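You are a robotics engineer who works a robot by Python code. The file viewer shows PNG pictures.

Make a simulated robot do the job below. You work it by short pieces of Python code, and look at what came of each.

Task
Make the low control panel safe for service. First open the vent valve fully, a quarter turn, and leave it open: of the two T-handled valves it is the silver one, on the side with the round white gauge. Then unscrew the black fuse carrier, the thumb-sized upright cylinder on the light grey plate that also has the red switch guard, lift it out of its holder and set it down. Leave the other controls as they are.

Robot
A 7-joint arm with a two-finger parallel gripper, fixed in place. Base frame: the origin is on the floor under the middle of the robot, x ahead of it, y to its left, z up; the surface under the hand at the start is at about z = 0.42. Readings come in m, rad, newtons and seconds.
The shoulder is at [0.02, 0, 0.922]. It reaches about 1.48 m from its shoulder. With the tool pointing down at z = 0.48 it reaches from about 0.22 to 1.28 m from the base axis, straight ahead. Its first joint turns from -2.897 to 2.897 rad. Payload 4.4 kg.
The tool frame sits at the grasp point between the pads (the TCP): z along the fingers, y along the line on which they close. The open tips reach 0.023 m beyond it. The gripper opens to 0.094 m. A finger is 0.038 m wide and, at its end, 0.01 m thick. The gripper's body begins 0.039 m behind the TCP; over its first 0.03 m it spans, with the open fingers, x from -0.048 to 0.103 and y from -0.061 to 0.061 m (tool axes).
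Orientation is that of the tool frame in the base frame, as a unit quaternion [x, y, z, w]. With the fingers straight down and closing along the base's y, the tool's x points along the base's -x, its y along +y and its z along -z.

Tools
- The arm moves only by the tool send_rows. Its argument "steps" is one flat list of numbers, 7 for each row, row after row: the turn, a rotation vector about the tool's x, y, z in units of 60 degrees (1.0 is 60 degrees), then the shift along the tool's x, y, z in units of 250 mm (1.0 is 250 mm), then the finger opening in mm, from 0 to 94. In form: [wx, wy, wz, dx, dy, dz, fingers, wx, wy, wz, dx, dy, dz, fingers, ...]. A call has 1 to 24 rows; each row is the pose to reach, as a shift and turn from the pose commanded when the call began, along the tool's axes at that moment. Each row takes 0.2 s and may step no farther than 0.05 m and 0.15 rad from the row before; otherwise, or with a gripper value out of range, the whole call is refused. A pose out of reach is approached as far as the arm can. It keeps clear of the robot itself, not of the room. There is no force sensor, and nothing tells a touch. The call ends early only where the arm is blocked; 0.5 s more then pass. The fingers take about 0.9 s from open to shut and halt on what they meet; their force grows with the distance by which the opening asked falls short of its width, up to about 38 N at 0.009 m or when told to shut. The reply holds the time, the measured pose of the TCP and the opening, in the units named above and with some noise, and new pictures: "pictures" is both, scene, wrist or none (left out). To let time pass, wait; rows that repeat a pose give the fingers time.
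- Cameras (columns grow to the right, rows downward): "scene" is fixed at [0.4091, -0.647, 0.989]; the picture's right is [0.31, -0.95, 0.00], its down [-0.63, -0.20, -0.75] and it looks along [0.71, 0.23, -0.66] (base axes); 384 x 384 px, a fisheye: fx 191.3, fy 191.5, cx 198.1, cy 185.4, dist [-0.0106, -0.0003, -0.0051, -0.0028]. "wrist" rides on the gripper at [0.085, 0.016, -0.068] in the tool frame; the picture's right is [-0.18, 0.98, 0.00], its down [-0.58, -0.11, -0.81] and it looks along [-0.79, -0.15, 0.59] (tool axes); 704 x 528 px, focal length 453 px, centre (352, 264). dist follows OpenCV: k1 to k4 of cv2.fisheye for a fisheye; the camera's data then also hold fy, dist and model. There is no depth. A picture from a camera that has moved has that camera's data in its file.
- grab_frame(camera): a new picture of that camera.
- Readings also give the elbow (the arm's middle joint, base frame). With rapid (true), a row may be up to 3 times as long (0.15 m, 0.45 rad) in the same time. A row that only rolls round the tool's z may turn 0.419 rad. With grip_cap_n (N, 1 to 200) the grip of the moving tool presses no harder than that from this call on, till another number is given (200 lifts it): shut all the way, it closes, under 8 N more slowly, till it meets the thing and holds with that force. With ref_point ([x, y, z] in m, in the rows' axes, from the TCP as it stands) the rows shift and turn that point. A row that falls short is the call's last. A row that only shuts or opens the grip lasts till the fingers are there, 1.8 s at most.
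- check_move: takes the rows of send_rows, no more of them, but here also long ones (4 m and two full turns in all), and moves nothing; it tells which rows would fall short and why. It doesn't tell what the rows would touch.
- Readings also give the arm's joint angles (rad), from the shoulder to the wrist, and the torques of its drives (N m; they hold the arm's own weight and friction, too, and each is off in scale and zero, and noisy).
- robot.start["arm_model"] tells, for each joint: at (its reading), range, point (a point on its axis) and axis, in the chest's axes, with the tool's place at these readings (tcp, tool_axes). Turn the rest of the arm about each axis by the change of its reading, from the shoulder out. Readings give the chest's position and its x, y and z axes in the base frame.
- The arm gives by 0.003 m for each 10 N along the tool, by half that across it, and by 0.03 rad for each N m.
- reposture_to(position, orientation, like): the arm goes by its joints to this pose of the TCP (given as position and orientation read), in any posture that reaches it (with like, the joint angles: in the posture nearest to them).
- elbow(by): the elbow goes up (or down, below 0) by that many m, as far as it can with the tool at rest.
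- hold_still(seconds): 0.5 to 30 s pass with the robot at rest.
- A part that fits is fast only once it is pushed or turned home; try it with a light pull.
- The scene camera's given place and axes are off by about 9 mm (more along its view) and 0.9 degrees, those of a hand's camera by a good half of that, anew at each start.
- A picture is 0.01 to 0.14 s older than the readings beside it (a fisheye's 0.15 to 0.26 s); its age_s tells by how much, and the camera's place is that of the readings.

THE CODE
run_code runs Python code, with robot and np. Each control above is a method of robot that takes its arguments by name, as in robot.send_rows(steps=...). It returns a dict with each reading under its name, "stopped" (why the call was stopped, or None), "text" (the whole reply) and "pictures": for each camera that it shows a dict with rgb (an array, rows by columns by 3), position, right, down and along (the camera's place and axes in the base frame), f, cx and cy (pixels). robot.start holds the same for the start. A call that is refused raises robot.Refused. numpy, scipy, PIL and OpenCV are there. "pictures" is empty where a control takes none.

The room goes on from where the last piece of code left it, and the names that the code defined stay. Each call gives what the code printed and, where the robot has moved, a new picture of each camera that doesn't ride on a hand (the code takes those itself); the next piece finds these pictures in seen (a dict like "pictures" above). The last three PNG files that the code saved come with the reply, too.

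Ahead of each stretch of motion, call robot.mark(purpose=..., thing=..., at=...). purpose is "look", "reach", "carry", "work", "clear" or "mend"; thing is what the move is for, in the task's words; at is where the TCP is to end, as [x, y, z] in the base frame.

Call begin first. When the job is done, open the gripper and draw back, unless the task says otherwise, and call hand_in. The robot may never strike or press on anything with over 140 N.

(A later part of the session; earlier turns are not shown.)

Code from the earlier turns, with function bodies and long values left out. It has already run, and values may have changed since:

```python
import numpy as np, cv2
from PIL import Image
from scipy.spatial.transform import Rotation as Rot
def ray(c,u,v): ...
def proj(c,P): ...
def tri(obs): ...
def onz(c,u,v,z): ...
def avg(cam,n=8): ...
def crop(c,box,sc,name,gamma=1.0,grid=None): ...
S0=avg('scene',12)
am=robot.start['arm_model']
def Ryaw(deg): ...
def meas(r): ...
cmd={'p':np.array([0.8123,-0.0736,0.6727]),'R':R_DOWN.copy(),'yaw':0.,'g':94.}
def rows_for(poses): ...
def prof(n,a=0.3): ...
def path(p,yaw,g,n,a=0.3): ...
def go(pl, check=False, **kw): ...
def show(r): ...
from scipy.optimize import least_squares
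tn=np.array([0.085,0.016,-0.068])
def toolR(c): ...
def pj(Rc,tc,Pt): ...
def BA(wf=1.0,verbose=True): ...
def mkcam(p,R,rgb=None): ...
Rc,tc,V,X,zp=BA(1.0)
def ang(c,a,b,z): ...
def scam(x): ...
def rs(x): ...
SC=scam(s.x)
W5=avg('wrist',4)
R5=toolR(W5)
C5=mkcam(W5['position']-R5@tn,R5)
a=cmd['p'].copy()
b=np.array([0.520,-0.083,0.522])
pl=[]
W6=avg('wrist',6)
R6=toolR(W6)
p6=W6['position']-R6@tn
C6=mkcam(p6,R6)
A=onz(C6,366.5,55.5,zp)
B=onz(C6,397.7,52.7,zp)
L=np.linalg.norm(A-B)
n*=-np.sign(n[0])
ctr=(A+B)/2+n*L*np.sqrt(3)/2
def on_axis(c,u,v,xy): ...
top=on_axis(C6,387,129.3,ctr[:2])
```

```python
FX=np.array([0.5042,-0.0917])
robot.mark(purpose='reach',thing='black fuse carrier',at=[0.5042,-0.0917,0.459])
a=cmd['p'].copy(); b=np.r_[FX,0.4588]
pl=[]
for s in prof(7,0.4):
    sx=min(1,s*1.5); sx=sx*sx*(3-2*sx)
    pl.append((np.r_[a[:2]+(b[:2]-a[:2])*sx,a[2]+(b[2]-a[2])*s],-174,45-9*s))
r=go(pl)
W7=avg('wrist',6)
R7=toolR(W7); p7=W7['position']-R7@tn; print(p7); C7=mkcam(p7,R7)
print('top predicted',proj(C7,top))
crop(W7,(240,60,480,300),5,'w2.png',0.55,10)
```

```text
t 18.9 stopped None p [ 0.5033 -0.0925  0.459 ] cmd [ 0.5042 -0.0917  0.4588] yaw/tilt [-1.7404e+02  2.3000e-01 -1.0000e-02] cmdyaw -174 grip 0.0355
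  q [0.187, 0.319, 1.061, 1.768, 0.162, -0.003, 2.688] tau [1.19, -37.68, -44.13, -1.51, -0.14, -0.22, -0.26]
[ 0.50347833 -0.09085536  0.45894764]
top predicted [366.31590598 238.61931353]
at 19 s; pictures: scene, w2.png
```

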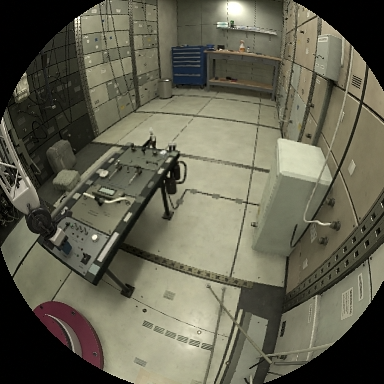

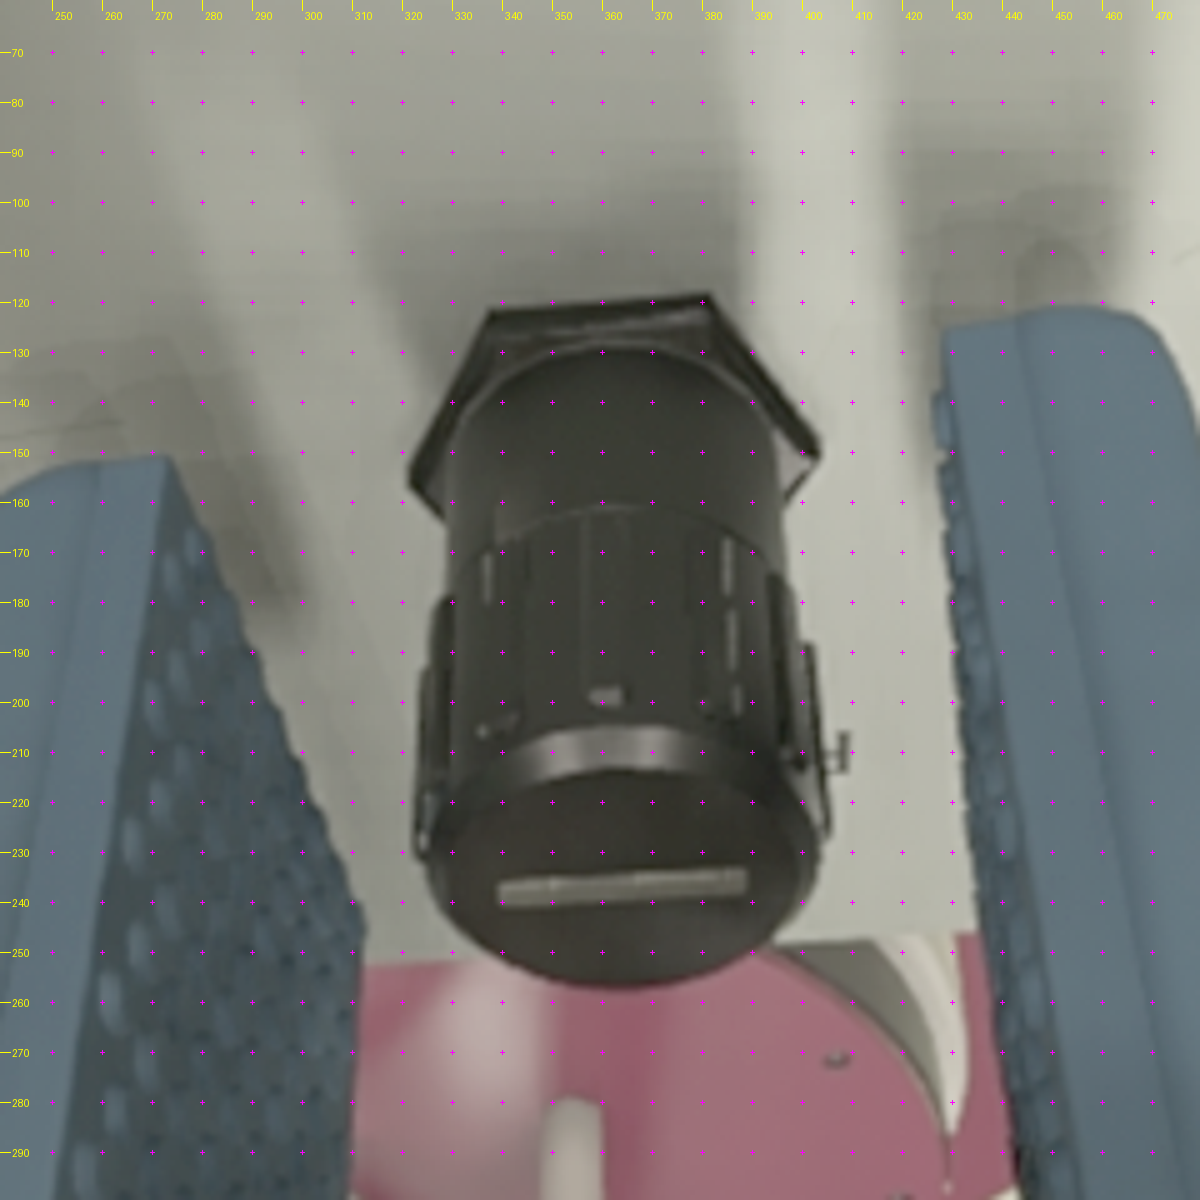

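```python
P,e=tri([(C6,387,129.3),(C7,364,237.5)]); print('top',P,e,'in tool',R7.T@(P-p7))
A7=onz(C7,337.3,121.7,zp);B7=onz(C7,381.7,118,zp); n=np.cross(B7-A7,[0,0,1.]); n/=np.linalg.norm(n); n*=-np.sign(n[0]); c7=(A7+B7)/2+n*np.linalg.norm(A7-B7)*np.sqrt(3)/2
print('nut centre',c7,np.linalg.norm(A7-B7),'tool',R7.T@(c7-p7))
t7=on_axis(C7,364,237.5,c7[:2]); print('top',t7)
print('cap bottom',on_axis(C7,362,161,c7[:2]+[0.0092,0]), 'nut top',on_axis(C7,362,129,c7[:2]+[0.0095,0]))
print('dia',np.linalg.norm(onz(C7,325,233,t7[2]-0.001)-onz(C7,403,230,t7[2]-0.001)))
pl=path(cmd['p'],-174+330,0,20,0.2); print(np.abs(np.diff([x[1] for x in pl])).max())
print(go(pl,check=True)['text'])
```

```text
top [ 0.50384265 -0.09138205  0.4521186 ] [array([-0.8, -0.2]), array([1.2, 0.3])] in tool [0.00031771 0.00056831 0.00682803]
nut centre [ 0.50495352 -0.09127673  0.42055741] 0.011938851220428072 tool [0.00148279 0.00060927 0.03838741]
top [ 0.50496024 -0.09113735  0.45294607]
cap bottom [ 0.51414081 -0.09153758  0.4357378 ] nut top [ 0.51443159 -0.09175262  0.42339179]
dia 0.018978010120734676
20.62500000000003
every row is in reach
at 19 s; pictures: scene
```

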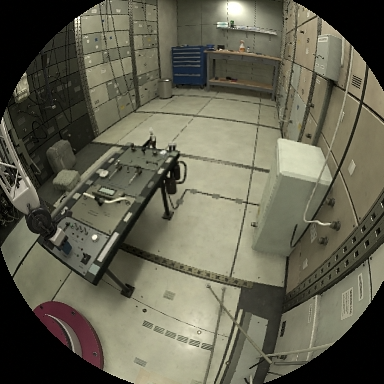

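```python
robot.mark(purpose='work',thing='black fuse carrier',at=[0.5046,-0.0915,0.4603])
b=np.array([0.5046,-0.0915,0.4603])
r=go([(b,-174,28),(b,-174,0)])
W8=avg('wrist',3)
r=go(path(b,-174+120,0,9,0.35))
W9=avg('wrist',4)
i1=crop(W8,(270,90,450,290),4,'w1.png',0.55,20); i2=crop(W9,(270,90,450,290),4,'w1.png',0.55,20)
def side(ims,name):
    o=Image.new('RGB',(sum(i.width for i in ims),max(i.height for i in ims))); x=0
    for i in ims: o.paste(i,(x,0)); x+=i.width
    o.save(name)
side([i1,i2],'w1.png')
crop(W9,(0,0,704,400),2,'w2.png',0.8,50)
```

```text
t 19.6 stopped None p [ 0.5042 -0.0915  0.4604] cmd [ 0.5046 -0.0915  0.4603] yaw/tilt [-1.7404e+02  2.3000e-01 -1.0000e-02] cmdyaw -174 grip 0.0182
  q [0.187, 0.318, 1.058, 1.77, 0.162, -0.002, 2.688] tau [0.37, -36.38, -46.17, 0.0, -0.16, -0.38, -0.2]
t 21.7 stopped None p [ 0.5056 -0.0909  0.4616] cmd [ 0.5046 -0.0915  0.4603] yaw/tilt [-53.59  -0.25  -0.51] cmdyaw -54.0 grip 0.0182
  q [0.185, 0.286, 1.098, 1.745, -0.777, 0.012, 1.527] tau [-1.73, -32.76, -40.79, 2.41, 0.53, 0.31, -0.05]
at 22 s; pictures: scene, w1.png, w2.png
```

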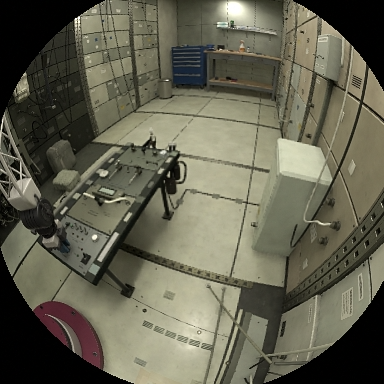

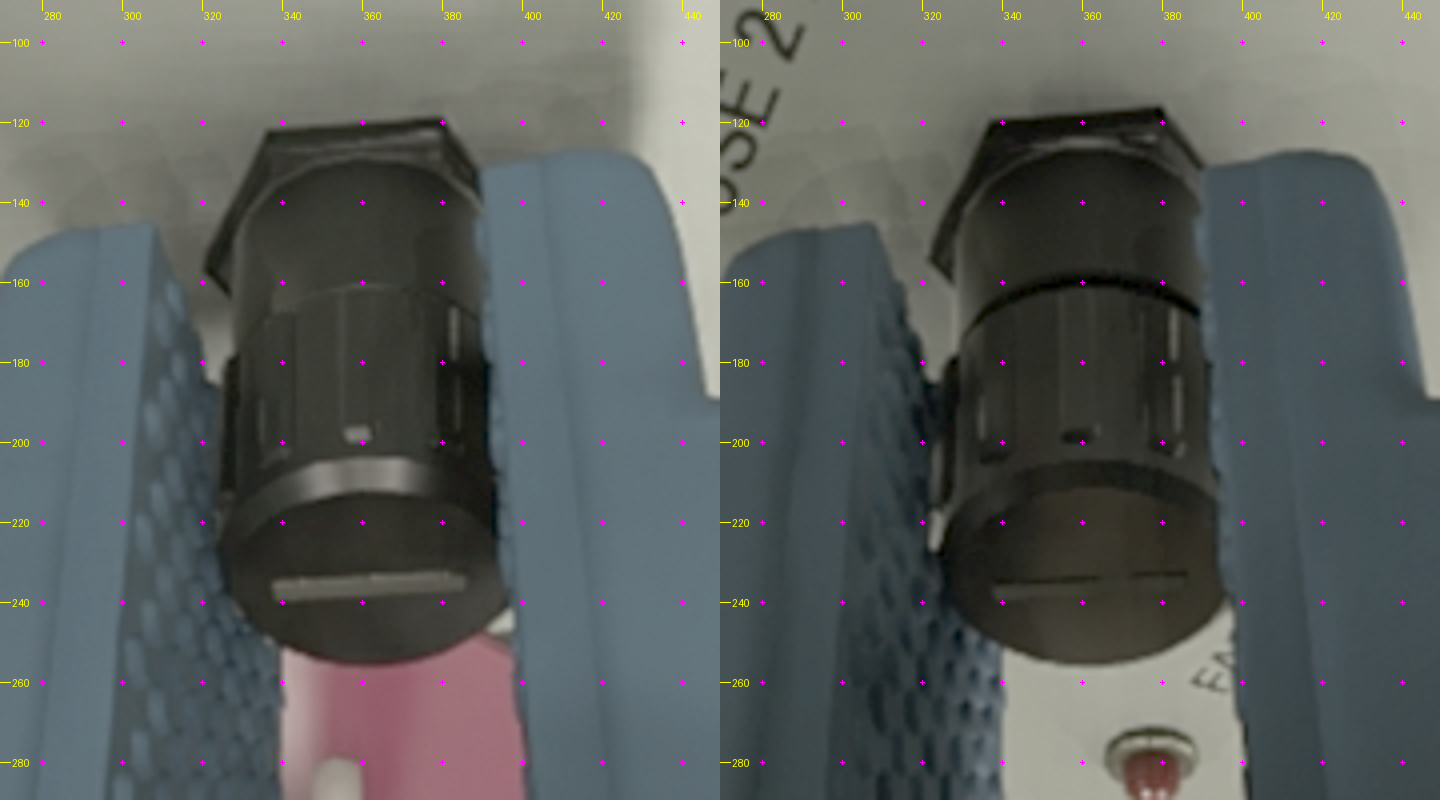

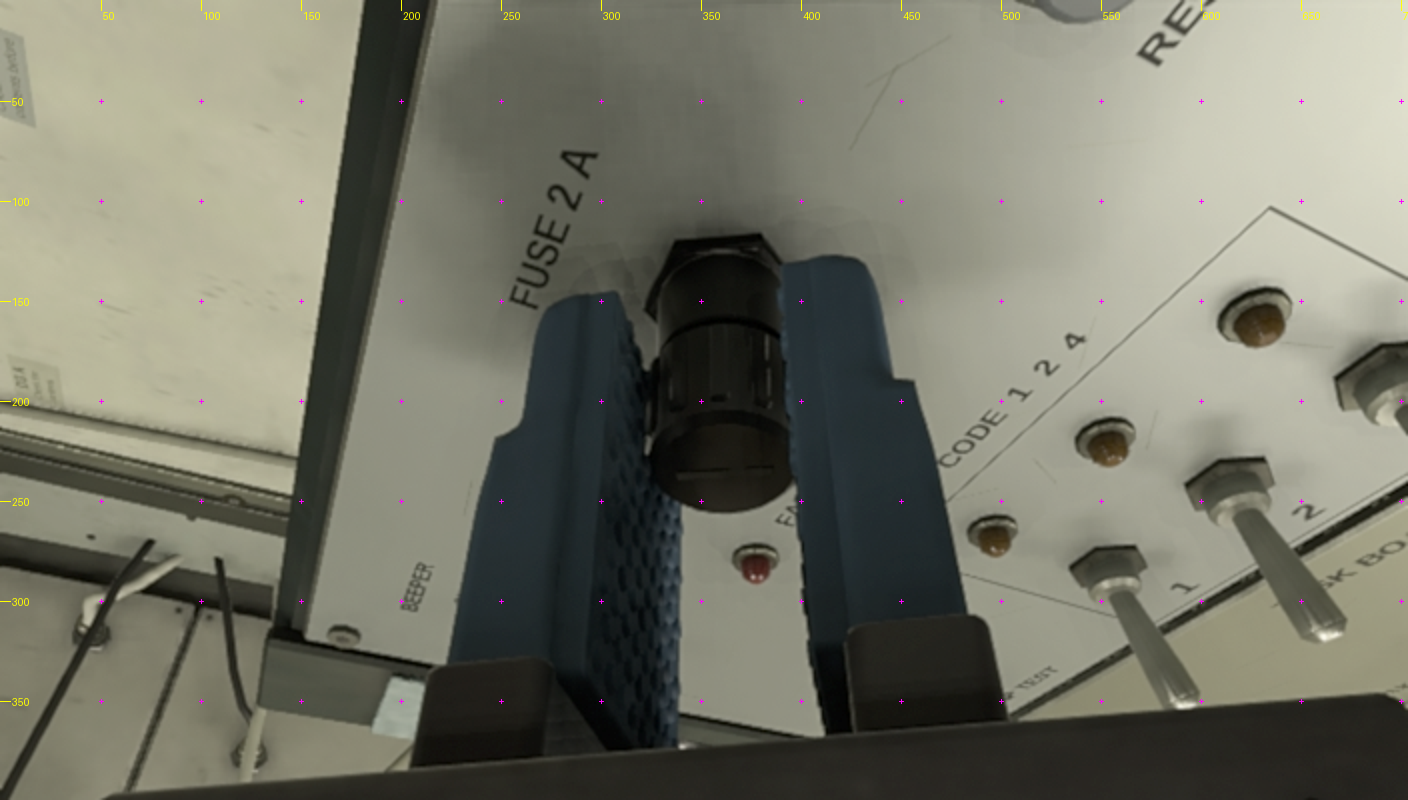

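```python
def stroke(dyaw,dz,n,a=0.25):
    pl=path(cmd['p']+[0,0,dz],cmd['yaw']+dyaw,0,n,a)
    print(go(pl,check=True)['text'])
    try:
        return go(pl)
    except robot.Refused as e:
        print('refused:',e)
        p=cmd['p'].copy(); y=[cmd['yaw']]+[x[1] for x in pl]; slow=[abs(y[i+1]-y[i])<8.4 for i in range(n)]
        k=np.cumsum(slow)/sum(slow)
        return go([(p+[0,0,dz*k[i]],pl[i][1],0) for i in range(n)])
r=stroke(240,0.0042,16,0.3)
W10=avg('wrist',4)
i3=crop(W10,(270,90,450,290),4,'w1.png',0.55,20)
side([i2,i3],'w1.png')
crop(W10,(0,0,704,400),2,'w2.png',0.8,50)
```

```text
every row is in reach
t 25.0 stopped None p [ 0.5045 -0.0924  0.466 ] cmd [ 0.5046 -0.0915  0.4645] yaw/tilt [-1.7404e+02 -1.2000e-01 -1.1000e-01] cmdyaw 186.0 grip 0.0182
  q [0.187, 0.318, 1.044, 1.785, -2.669, 0.007, -0.764] tau [1.31, -37.78, -43.91, -0.91, 0.19, -0.28, -0.07]
at 25 s; pictures: scene, w1.png, w2.png
```

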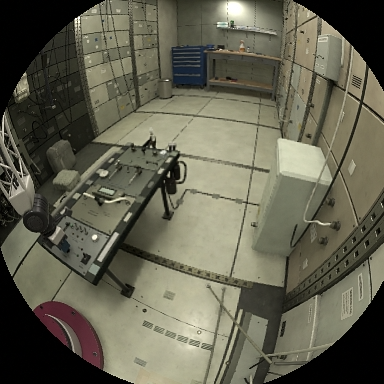

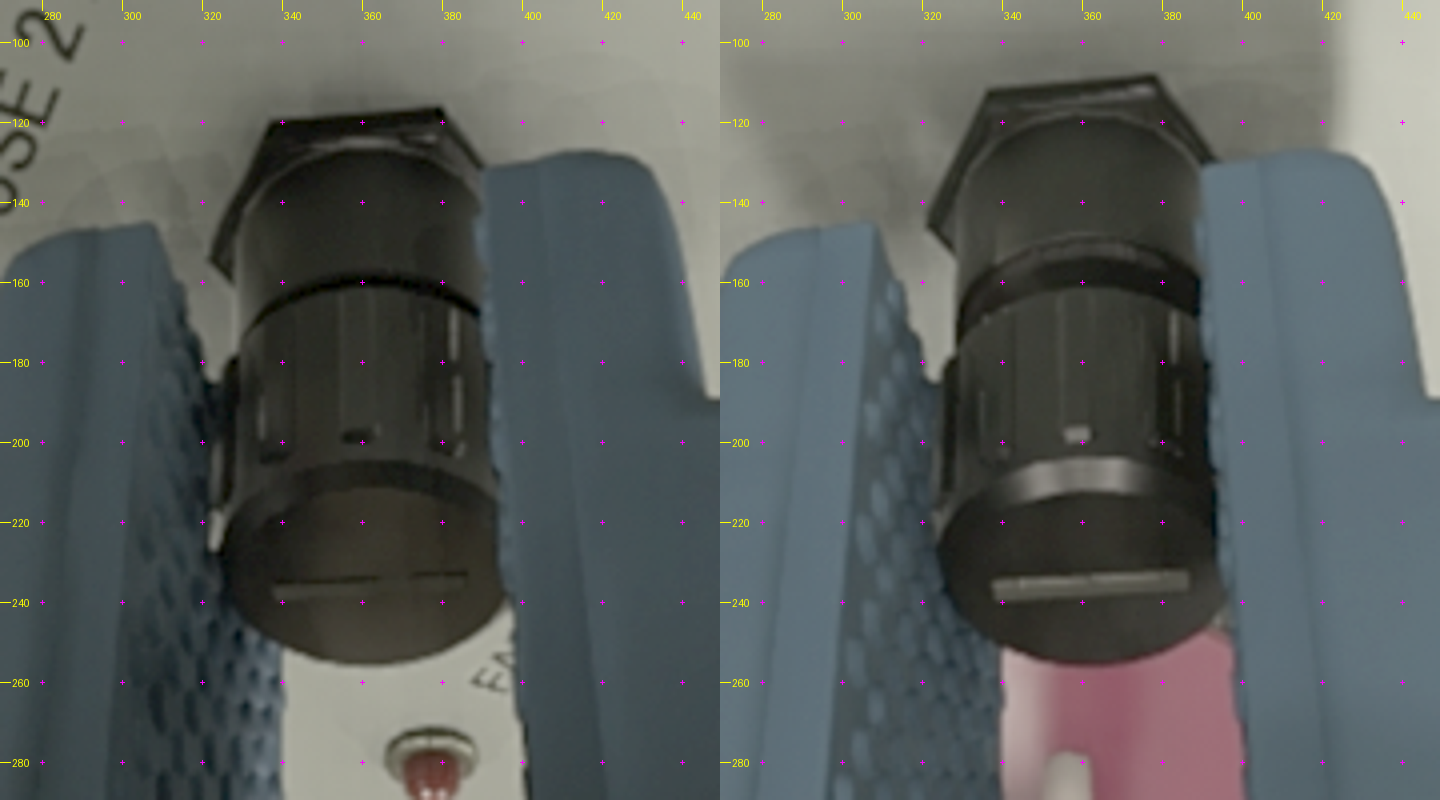

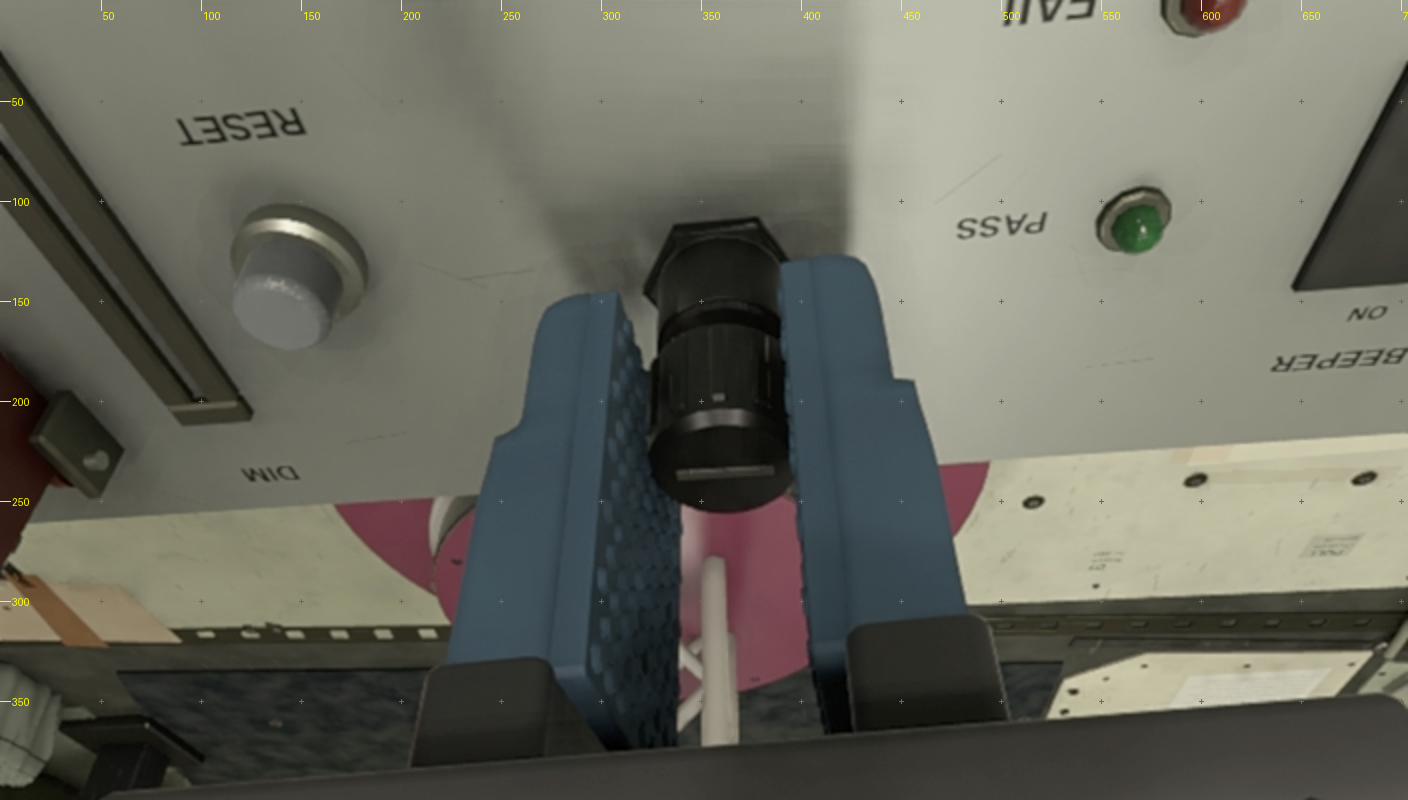

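```python
def nut_in_tool(a,b,L=0.01192):
    # two bottom corners of the nut, side L, lying in a plane normal to the tool's z
    c=dict(position=tc,right=Rc[:,0],down=Rc[:,1],along=Rc[:,2],f=453,cx=352,cy=264)
    A=onz(c,*a,0.04);B=onz(c,*b,0.04); m=(A+B)/2
    # fix the lateral distance instead (better conditioned): edge is 0.0103 m from the axis
    o,d=ray(c,(a[0]+b[0])/2,(a[1]+b[1])/2); t=(0.0103+0.001-o[0])/d[0]; return (o+t*d).round(4)
print(nut_in_tool((336.3,122),(380,119)),nut_in_tool((337,119.5),(379.7,116.3)),nut_in_tool((336.5,111.7),(378.5,108)))
c=dict(position=tc,right=Rc[:,0],down=Rc[:,1],along=Rc[:,2],f=453,cx=352,cy=264)
for v in (161,157.5,148.3):
    o,d=ray(c,361,v); t=(0.0102-o[0])/d[0]; print(v,(o+t*d).round(4))
for W in (W8,W9,W10):
    print((W['position']-toolR(W)@tn).round(4))
side([crop(W,(325,135,400,180),8,'w1.png',0.45,5) for W in (W8,W9,W10)],'w1.png')
```

```text
[0.0113 0.0012 0.0388] [0.0113 0.0012 0.04  ] [0.0113 0.001  0.0437]
161 [0.0102 0.0015 0.0237]
157.5 [0.0102 0.0015 0.025 ]
148.3 [0.0102 0.0016 0.0286]
[ 0.504  -0.0902  0.4599]
[ 0.5051 -0.092   0.4614]
[ 0.5062 -0.0907  0.4654]
at 25 s; pictures: w1.png
```

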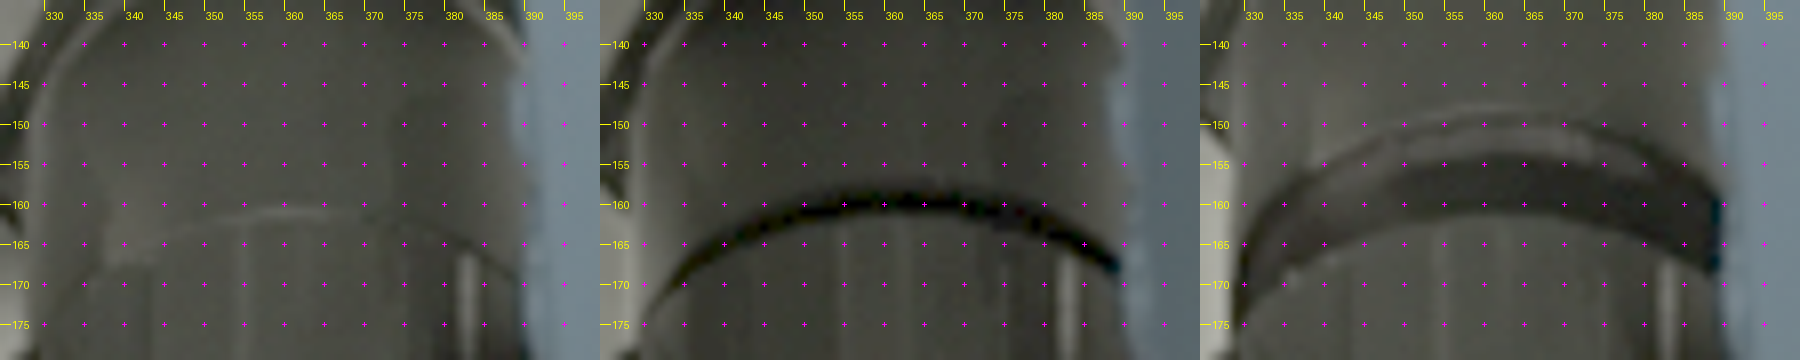

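```python
r=go(path(cmd['p']+[0,0,0.0045],cmd['yaw'],0,2,0.5))
W11=avg('wrist',4)
i4=crop(W11,(270,90,450,290),4,'w1.png',0.55,20)
side([i3,i4],'w1.png')
```

```text
t 25.6 stopped None p [ 0.5042 -0.0918  0.4687] cmd [ 0.5046 -0.0915  0.469 ] yaw/tilt [-1.7404e+02 -1.2000e-01 -1.1000e-01] cmdyaw 186.0 grip 0.0182
  q [0.187, 0.316, 1.033, 1.794, -2.667, 0.007, -0.766] tau [0.0, -37.81, -43.18, -1.48, 0.01, -0.11, -0.22]
at 26 s; pictures: scene, w1.png
```

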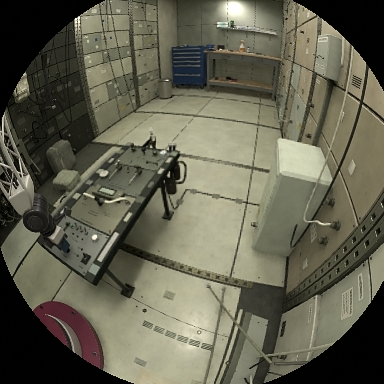

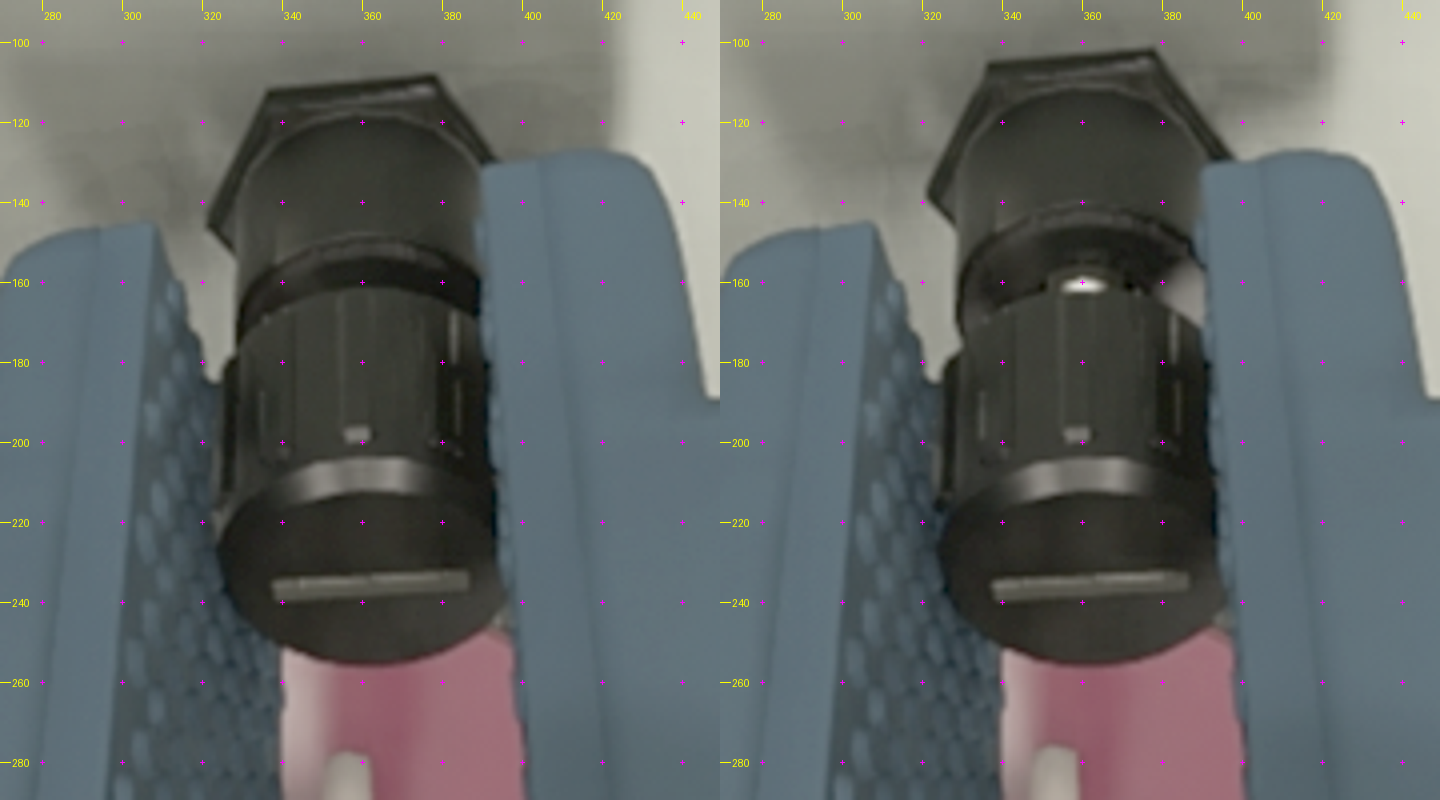

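```python
robot.mark(purpose='carry',thing='black fuse carrier',at=[0.5046,-0.0915,0.515])
r=go(path(cmd['p']+[0,0,0.046],cmd['yaw'],0,7,0.45))
W12=avg('wrist',6); S2=avg('scene',12)
crop(W12,(270,10,450,280),5,'w1.png',0.55,10)
crop(S2,(30,190,130,290),11,'s2.png',0.7,10)
```

```text
t 27.4 stopped None p [ 0.5037 -0.0928  0.5148] cmd [ 0.5046 -0.0915  0.515 ] yaw/tilt [-1.7404e+02 -1.2000e-01 -1.1000e-01] cmdyaw 186.0 grip 0.0182
  q [0.188, 0.339, 0.867, 1.939, -2.649, 0.007, -0.785] tau [-0.2, -37.57, -43.34, -1.71, -0.05, -0.02, -0.21]
at 27 s; pictures: scene, w1.png, s2.png
```

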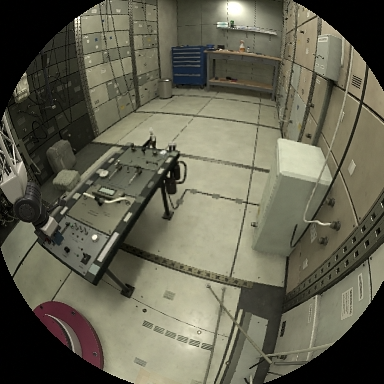

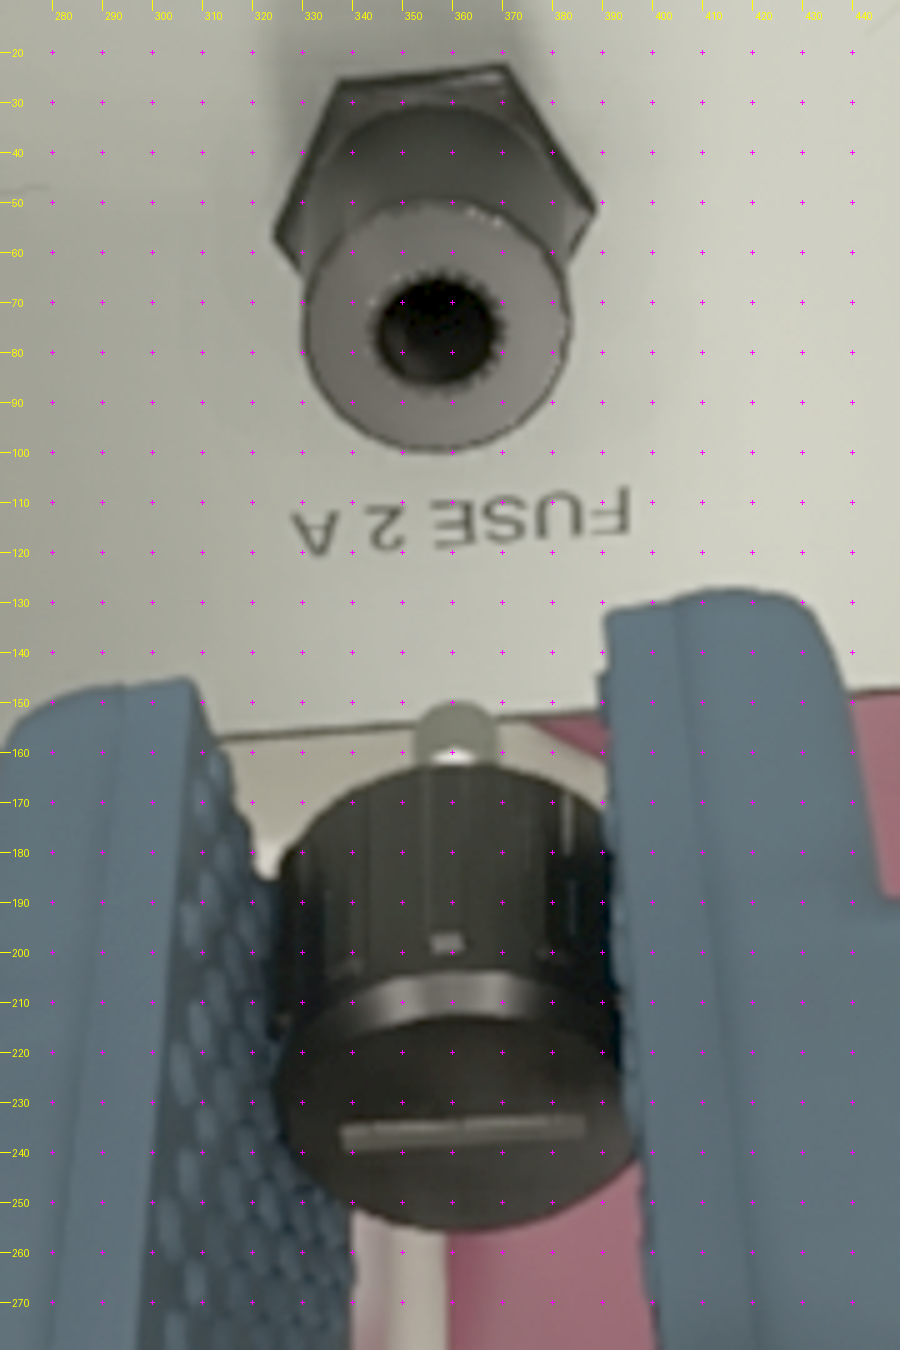

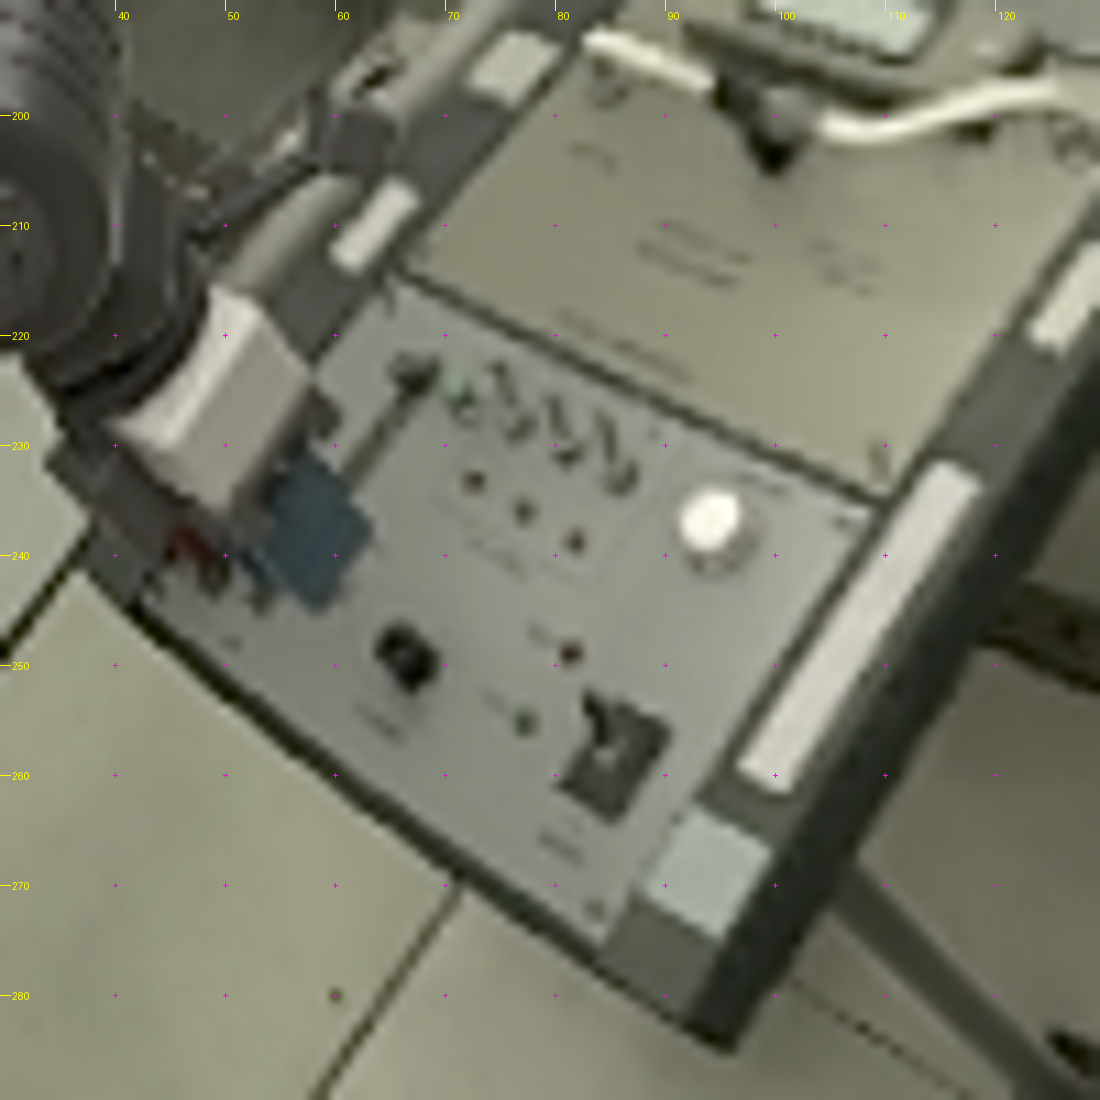

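```python
W12=avg('wrist',16)
im=crop(W12,(342,140,380,172),28,'w1.png',0.8,None)
from PIL import ImageDraw
o,d=ray(c,360.5,149.7)
rad=0.0026
t=(0.001+rad-o[0])/d[0]; e=o+t*d; print('stub end near edge',e, 'radius',8.6/453*((e-tc)@Rc[:,2]))
dr=ImageDraw.Draw(im)
for th in np.linspace(-1.8,1.8,25):
    uv=proj(c,[0.001+rad*np.cos(th),e[1]+rad*np.sin(th),e[2]]); x,y=(uv[0]-342+.5)*28,(uv[1]-140+.5)*28
    dr.ellipse([x-3,y-3,x+3,y+3],fill=(255,0,0))
im.save('w1.png')
# top view of the panel from the first scene picture
def ortho(cam,x0,x1,y0,y1,res,z):
    xs=np.arange(x1,x0,-res); ys=np.arange(y1,y0,-res)
    M=np.array([[proj(cam,[x,y,z]) for y in ys] for x in xs]).astype(np.float32)
    return cv2.remap(cam['rgb'],M[...,0],M[...,1],cv2.INTER_CUBIC)
SC['rgb']=S0['rgb']
im=Image.fromarray(ortho(SC,0.42,0.92,-0.30,0.14,0.002,zp)).resize((880,1000),Image.BICUBIC); dr=ImageDraw.Draw(im)
for x in np.arange(0.45,0.92,0.05):
    dr.text((2,(0.92-x)*2000-5),'%.2f'%x,fill=(255,255,0))
    for y in np.arange(-0.25,0.14,0.05):
        X_,Y_=(0.14-y)*2000,(0.92-x)*2000; dr.ellipse([X_-2,Y_-2,X_+2,Y_+2],fill=(255,0,255)); dr.text((X_-10,2),'%.2f'%y,fill=(255,255,0))
im.save('s2.png')
```

```text
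stub end near edge [0.0036     0.00039813 0.03620927] radius 0.0024061781562050547
at 27 s; pictures: w1.png, s2.png
```

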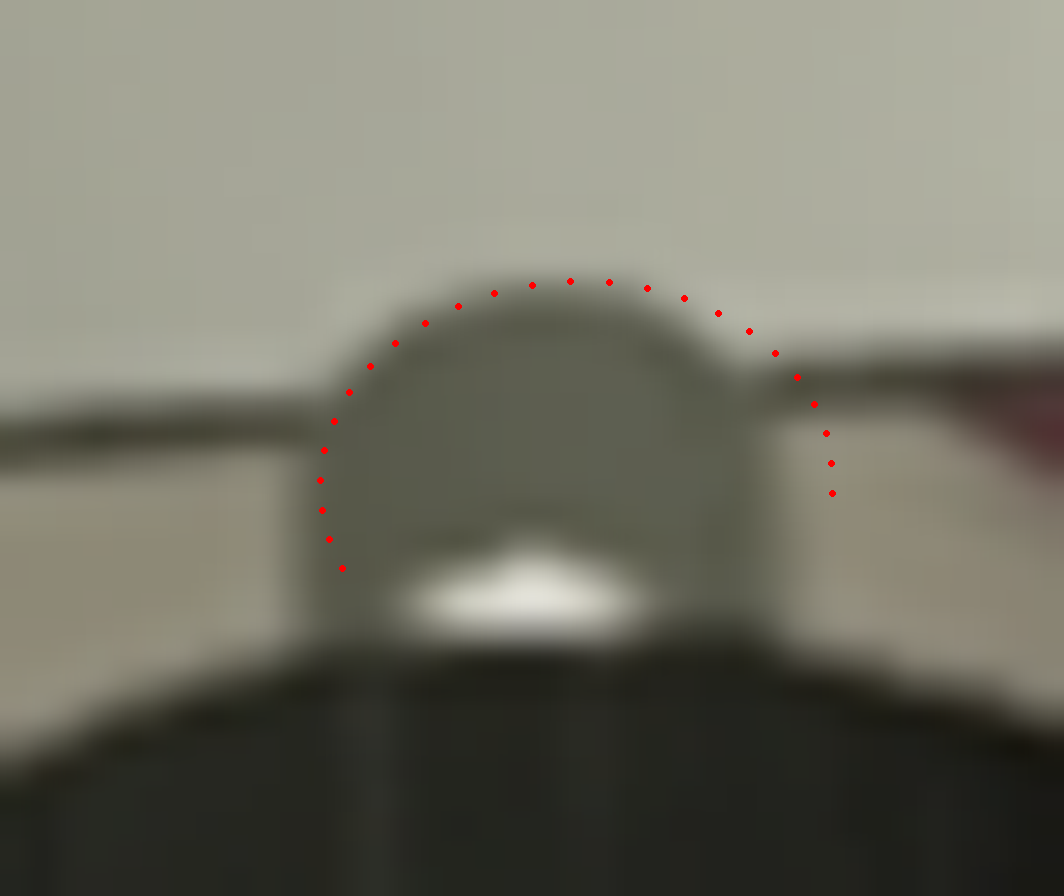

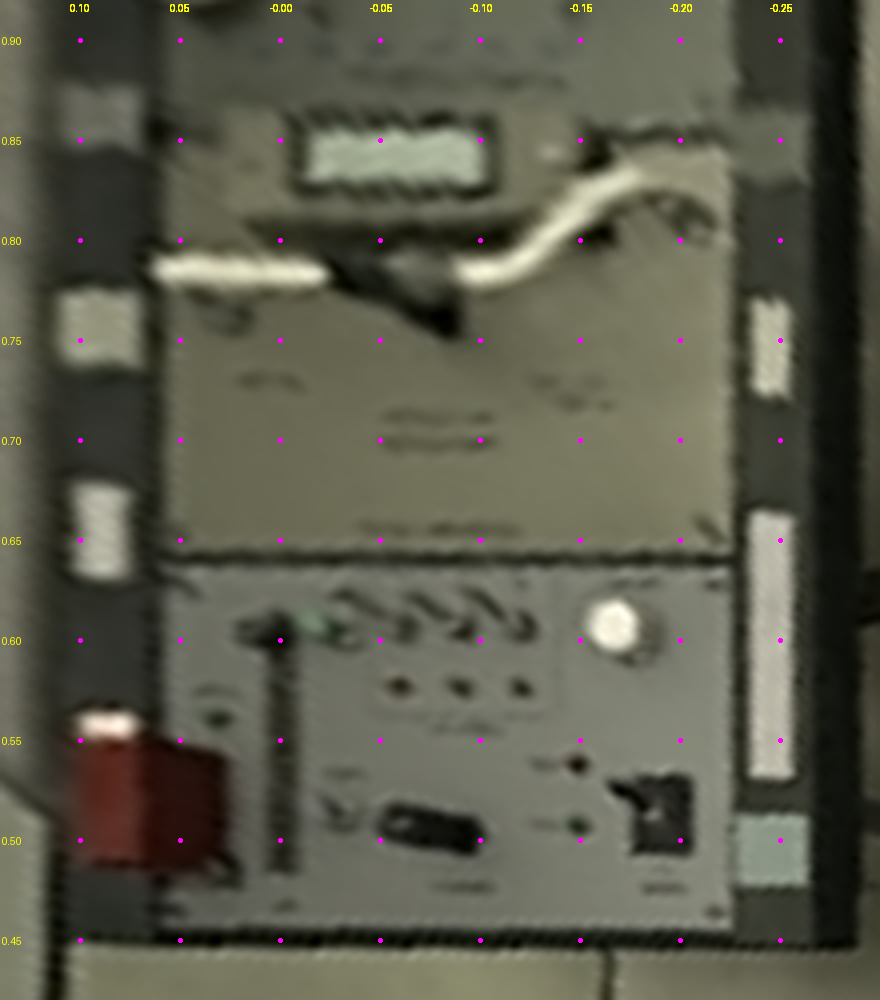

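```python
def fk(q):
    T=np.eye(4)
    for qi,a0,pt,ax in zip(q,am['at'],am['point'],am['axis']):
        R=Rot.from_rotvec(np.array(ax)/np.linalg.norm(ax)*(qi-a0)).as_matrix(); M=np.eye(4); M[:3,:3]=R; M[:3,3]=np.array(pt)-R@pt; T=T@M
    return (T@np.r_[am['tcp'],1])[:3]+[0,0,0.922], T[:3,:3]@np.array(am['tool_axes']).T
qn=np.array(r['joint angles']); print(fk(qn))
for yaw in (186,150,90,45,0):
    pl=path([0.695,-0.09,0.50],yaw,0,16,0.3)
    print(yaw,go(pl,check=True)['text'])
def ik(p,R,q0):
    f=lambda q: np.r_[fk(q)[0]-p,0.3*Rot.from_matrix(fk(q)[1]@R.T).as_rotvec(),1e-3*(q-q0)]
    return least_squares(f,q0).x
for yaw in (90,45,0):
    qg=ik(np.array([0.695,-0.09,0.49]),Ryaw(yaw),np.array([0.13,0.5,0.7,1.7,0,0.2,-np.radians(yaw)-0.13])); print(yaw,qg.round(3))
    for s in np.linspace(0,1,6):
        p,R=fk(qn+(qg-qn)*s); print('   ',p.round(3),np.degrees(np.arccos(-R[2,2])).round(1))
```

```text
(array([ 0.50414173, -0.09271989,  0.51454138]), array([[ 0.99455176,  0.10421967,  0.00226685],
       [ 0.10422729, -0.99454911, -0.00368386],
       [ 0.00187099,  0.00390006, -0.99999307]]))
186 would fall short: row 11, 12, 13, 14, 15, 16 (row 11: the arm can't take that pose from this posture; short by 0.018 m and 0.017 rad; another posture of the arm reaches the last pose)
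150 every row is in reach
90 every row is in reach
45 every row is in reach
0 every row is in reach
90 [ 0.133  0.541  0.716  1.687  0.     0.197 -1.704]
    [ 0.504 -0.093  0.515] 0.2
    [ 0.552 -0.102  0.509] 4.1
    [ 0.593 -0.111  0.504] 6.5
    [ 0.627 -0.114  0.5  ] 6.9
    [ 0.659 -0.107  0.495] 4.7
code24:17: RuntimeWarning: invalid value encountered in arccos
  p,R=fk(qn+(qg-qn)*s); print('   ',p.round(3),np.degrees(np.arccos(-R[2,2])).round(1))
    [ 0.695 -0.09   0.49 ] nan
45 [ 0.133  0.541  0.716  1.687  0.     0.197 -0.918]
    [ 0.504 -0.093  0.515] 0.2
    [ 0.552 -0.102  0.509] 4.1
    [ 0.593 -0.111  0.504] 6.5
    [ 0.627 -0.114  0.5  ] 6.9
    [ 0.659 -0.107  0.495] 4.7
    [ 0.695 -0.09   0.49 ] nan
0 [ 0.133  0.541  0.716  1.687  0.     0.197 -0.133]
    [ 0.504 -0.093  0.515] 0.2
    [ 0.552 -0.102  0.509] 4.1
    [ 0.593 -0.111  0.504] 6.5
    [ 0.627 -0.114  0.5  ] 6.9
    [ 0.659 -0.107  0.495] 4.7
    [ 0.695 -0.09   0.49 ] nan
at 27 s; pictures: scene
```

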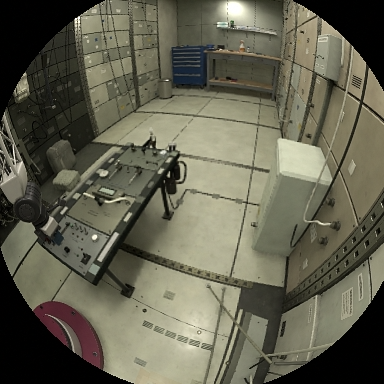

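```python
robot.mark(purpose='carry',thing='black fuse carrier',at=[0.69,-0.09,0.457])
a=cmd['p'].copy(); b=np.array([0.69,-0.09,0.482]); n=17
pl=[]
for i,(s,sy) in enumerate(zip(prof(n,0.35),prof(n,0.25))):
    u=np.clip(((i+1)/n-0.55)/0.45,0,1); u=u*u*(3-2*u)
    pl.append((np.r_[a[:2]+(b[:2]-a[:2])*s,a[2]+(b[2]-a[2])*u],186+(90-186)*sy,0))
print([(round(p[0],3),round(p[2],3)) for p,_,_ in pl])
t=go(pl,check=True)['text']; print(t)
if t.startswith('every'):
    r=go(pl)
    W13=avg('wrist',6)
    crop(W13,(0,0,704,400),2,'w2.png',0.8,50)
    crop(W9,(480,230,704,370),6,'w1.png',0.8,20)
```

```text
[(np.float64(0.505), np.float64(0.515)), (np.float64(0.508), np.float64(0.515)), (np.float64(0.514), np.float64(0.515)), (np.float64(0.525), np.float64(0.515)), (np.float64(0.539), np.float64(0.515)), (np.float64(0.555), np.float64(0.515)), (np.float64(0.572), np.float64(0.515)), (np.float64(0.589), np.float64(0.515)), (np.float64(0.606), np.float64(0.515)), (np.float64(0.623), np.float64(0.514)), (np.float64(0.639), np.float64(0.511)), (np.float64(0.656), np.float64(0.506)), (np.float64(0.67), np.float64(0.5)), (np.float64(0.681), np.float64(0.493)), (np.float64(0.687), np.float64(0.488)), (np.float64(0.69), np.float64(0.484)), (np.float64(0.69), np.float64(0.482))]
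every row is in reach
t 33.9 stopped None p [ 0.6882 -0.0897  0.4832] cmd [ 0.69  -0.09   0.482] yaw/tilt [90.33 -0.65  0.97] cmdyaw 90.0 grip 0.0182
  q [0.138, 1.021, -0.147, 2.196, -2.882, -0.066, 1.168] tau [0.03, -52.86, -40.82, -2.7, -0.03, -0.09, -0.2]
at 34 s; pictures: scene, w2.png, w1.png
```

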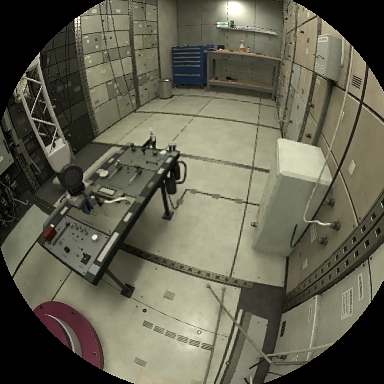

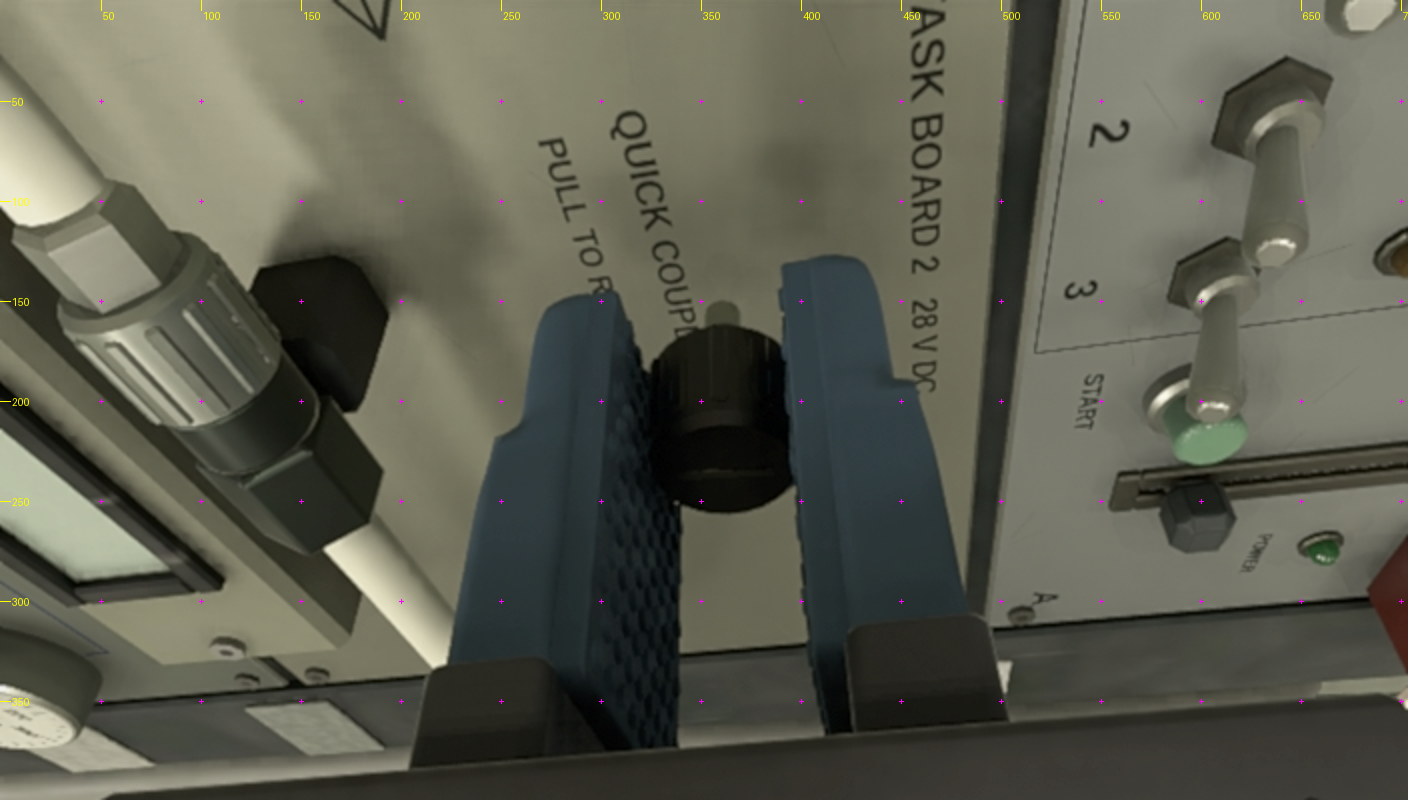

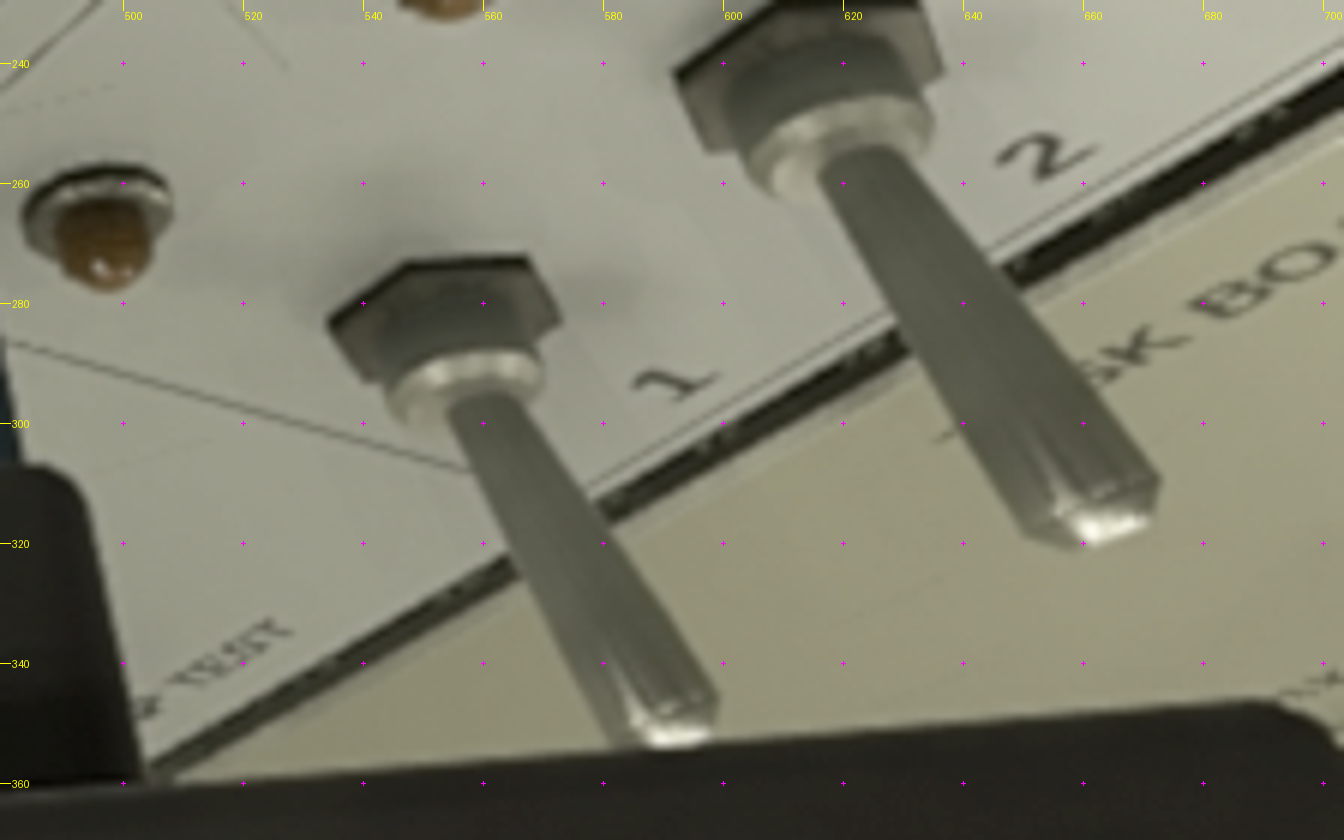

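```python
def cam_of(W):
    R=toolR(W); p=W['position']-R@tn; return mkcam(p,R,W['rgb']),p,R
C9,p9,R9=cam_of(W9); C13,p13,R13=cam_of(W13); print(p9,p13,R13[:,2], fk(r['joint angles']))
for nm,a,b in [('O',(695.5,272.5),(462.5,91)),('B',(686,278.5),(463,77.5)),('K',(669,288),(463.5,53)),('2',(654,255.5),(554.5,66.5)),('tog2 tip',(662,316),(637.5,125))]:
    print(nm,tri([(C9,*a),(C13,*b)]))
print('coupling post',onz(C13,193,157,zp),onz(C13,165,127,zp))
pl=path([0.69,-0.09,0.456],90,0,6,0.45); print(go(pl,check=True)['text'])
crop(W13,(420,20,600,160),6,'w1.png',0.8,10)
```

```text
[ 0.50505038 -0.09202415  0.46139798] [ 0.68839889 -0.09002785  0.48336427] [ 0.0122445   0.01599326 -0.99979712] (array([ 0.68758019, -0.08967526,  0.48220689]), array([[ 0.00590237, -0.99993292,  0.01020793],
       [-0.99985856, -0.00574057,  0.01581001],
       [-0.01574984, -0.01029981, -0.99982533]]))
O (array([ 0.65636693, -0.08947827,  0.42073792]), [array([3.7, 0.3]), array([ 1.9, -3.8])])
B (array([ 0.65641861, -0.09390971,  0.42088096]), [array([2.7, 0.2]), array([ 1.5, -3. ])])
K (array([ 0.65645413, -0.10161562,  0.42096131]), [array([2.2, 0.1]), array([ 1.3, -2.6])])
2 (array([ 0.63013414, -0.09054857,  0.41982603]), [array([-1.6,  0. ]), array([-1.1,  1.7])])
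tog2 tip (array([ 0.61690282, -0.09041606,  0.44982598]), [array([-0.8, -0. ]), array([-0.6,  0.8])])
coupling post [ 0.75222179 -0.07827586  0.42055741] [ 0.75546543 -0.09218192  0.42055741]
would fall short: row 2, 3, 4, 5, 6 (row 2: joint 5 at its end (1 is at the shoulder); short by 0.005 m and 0.017 rad; another posture of the arm reaches the last pose)
at 34 s; pictures: scene, w1.png
```

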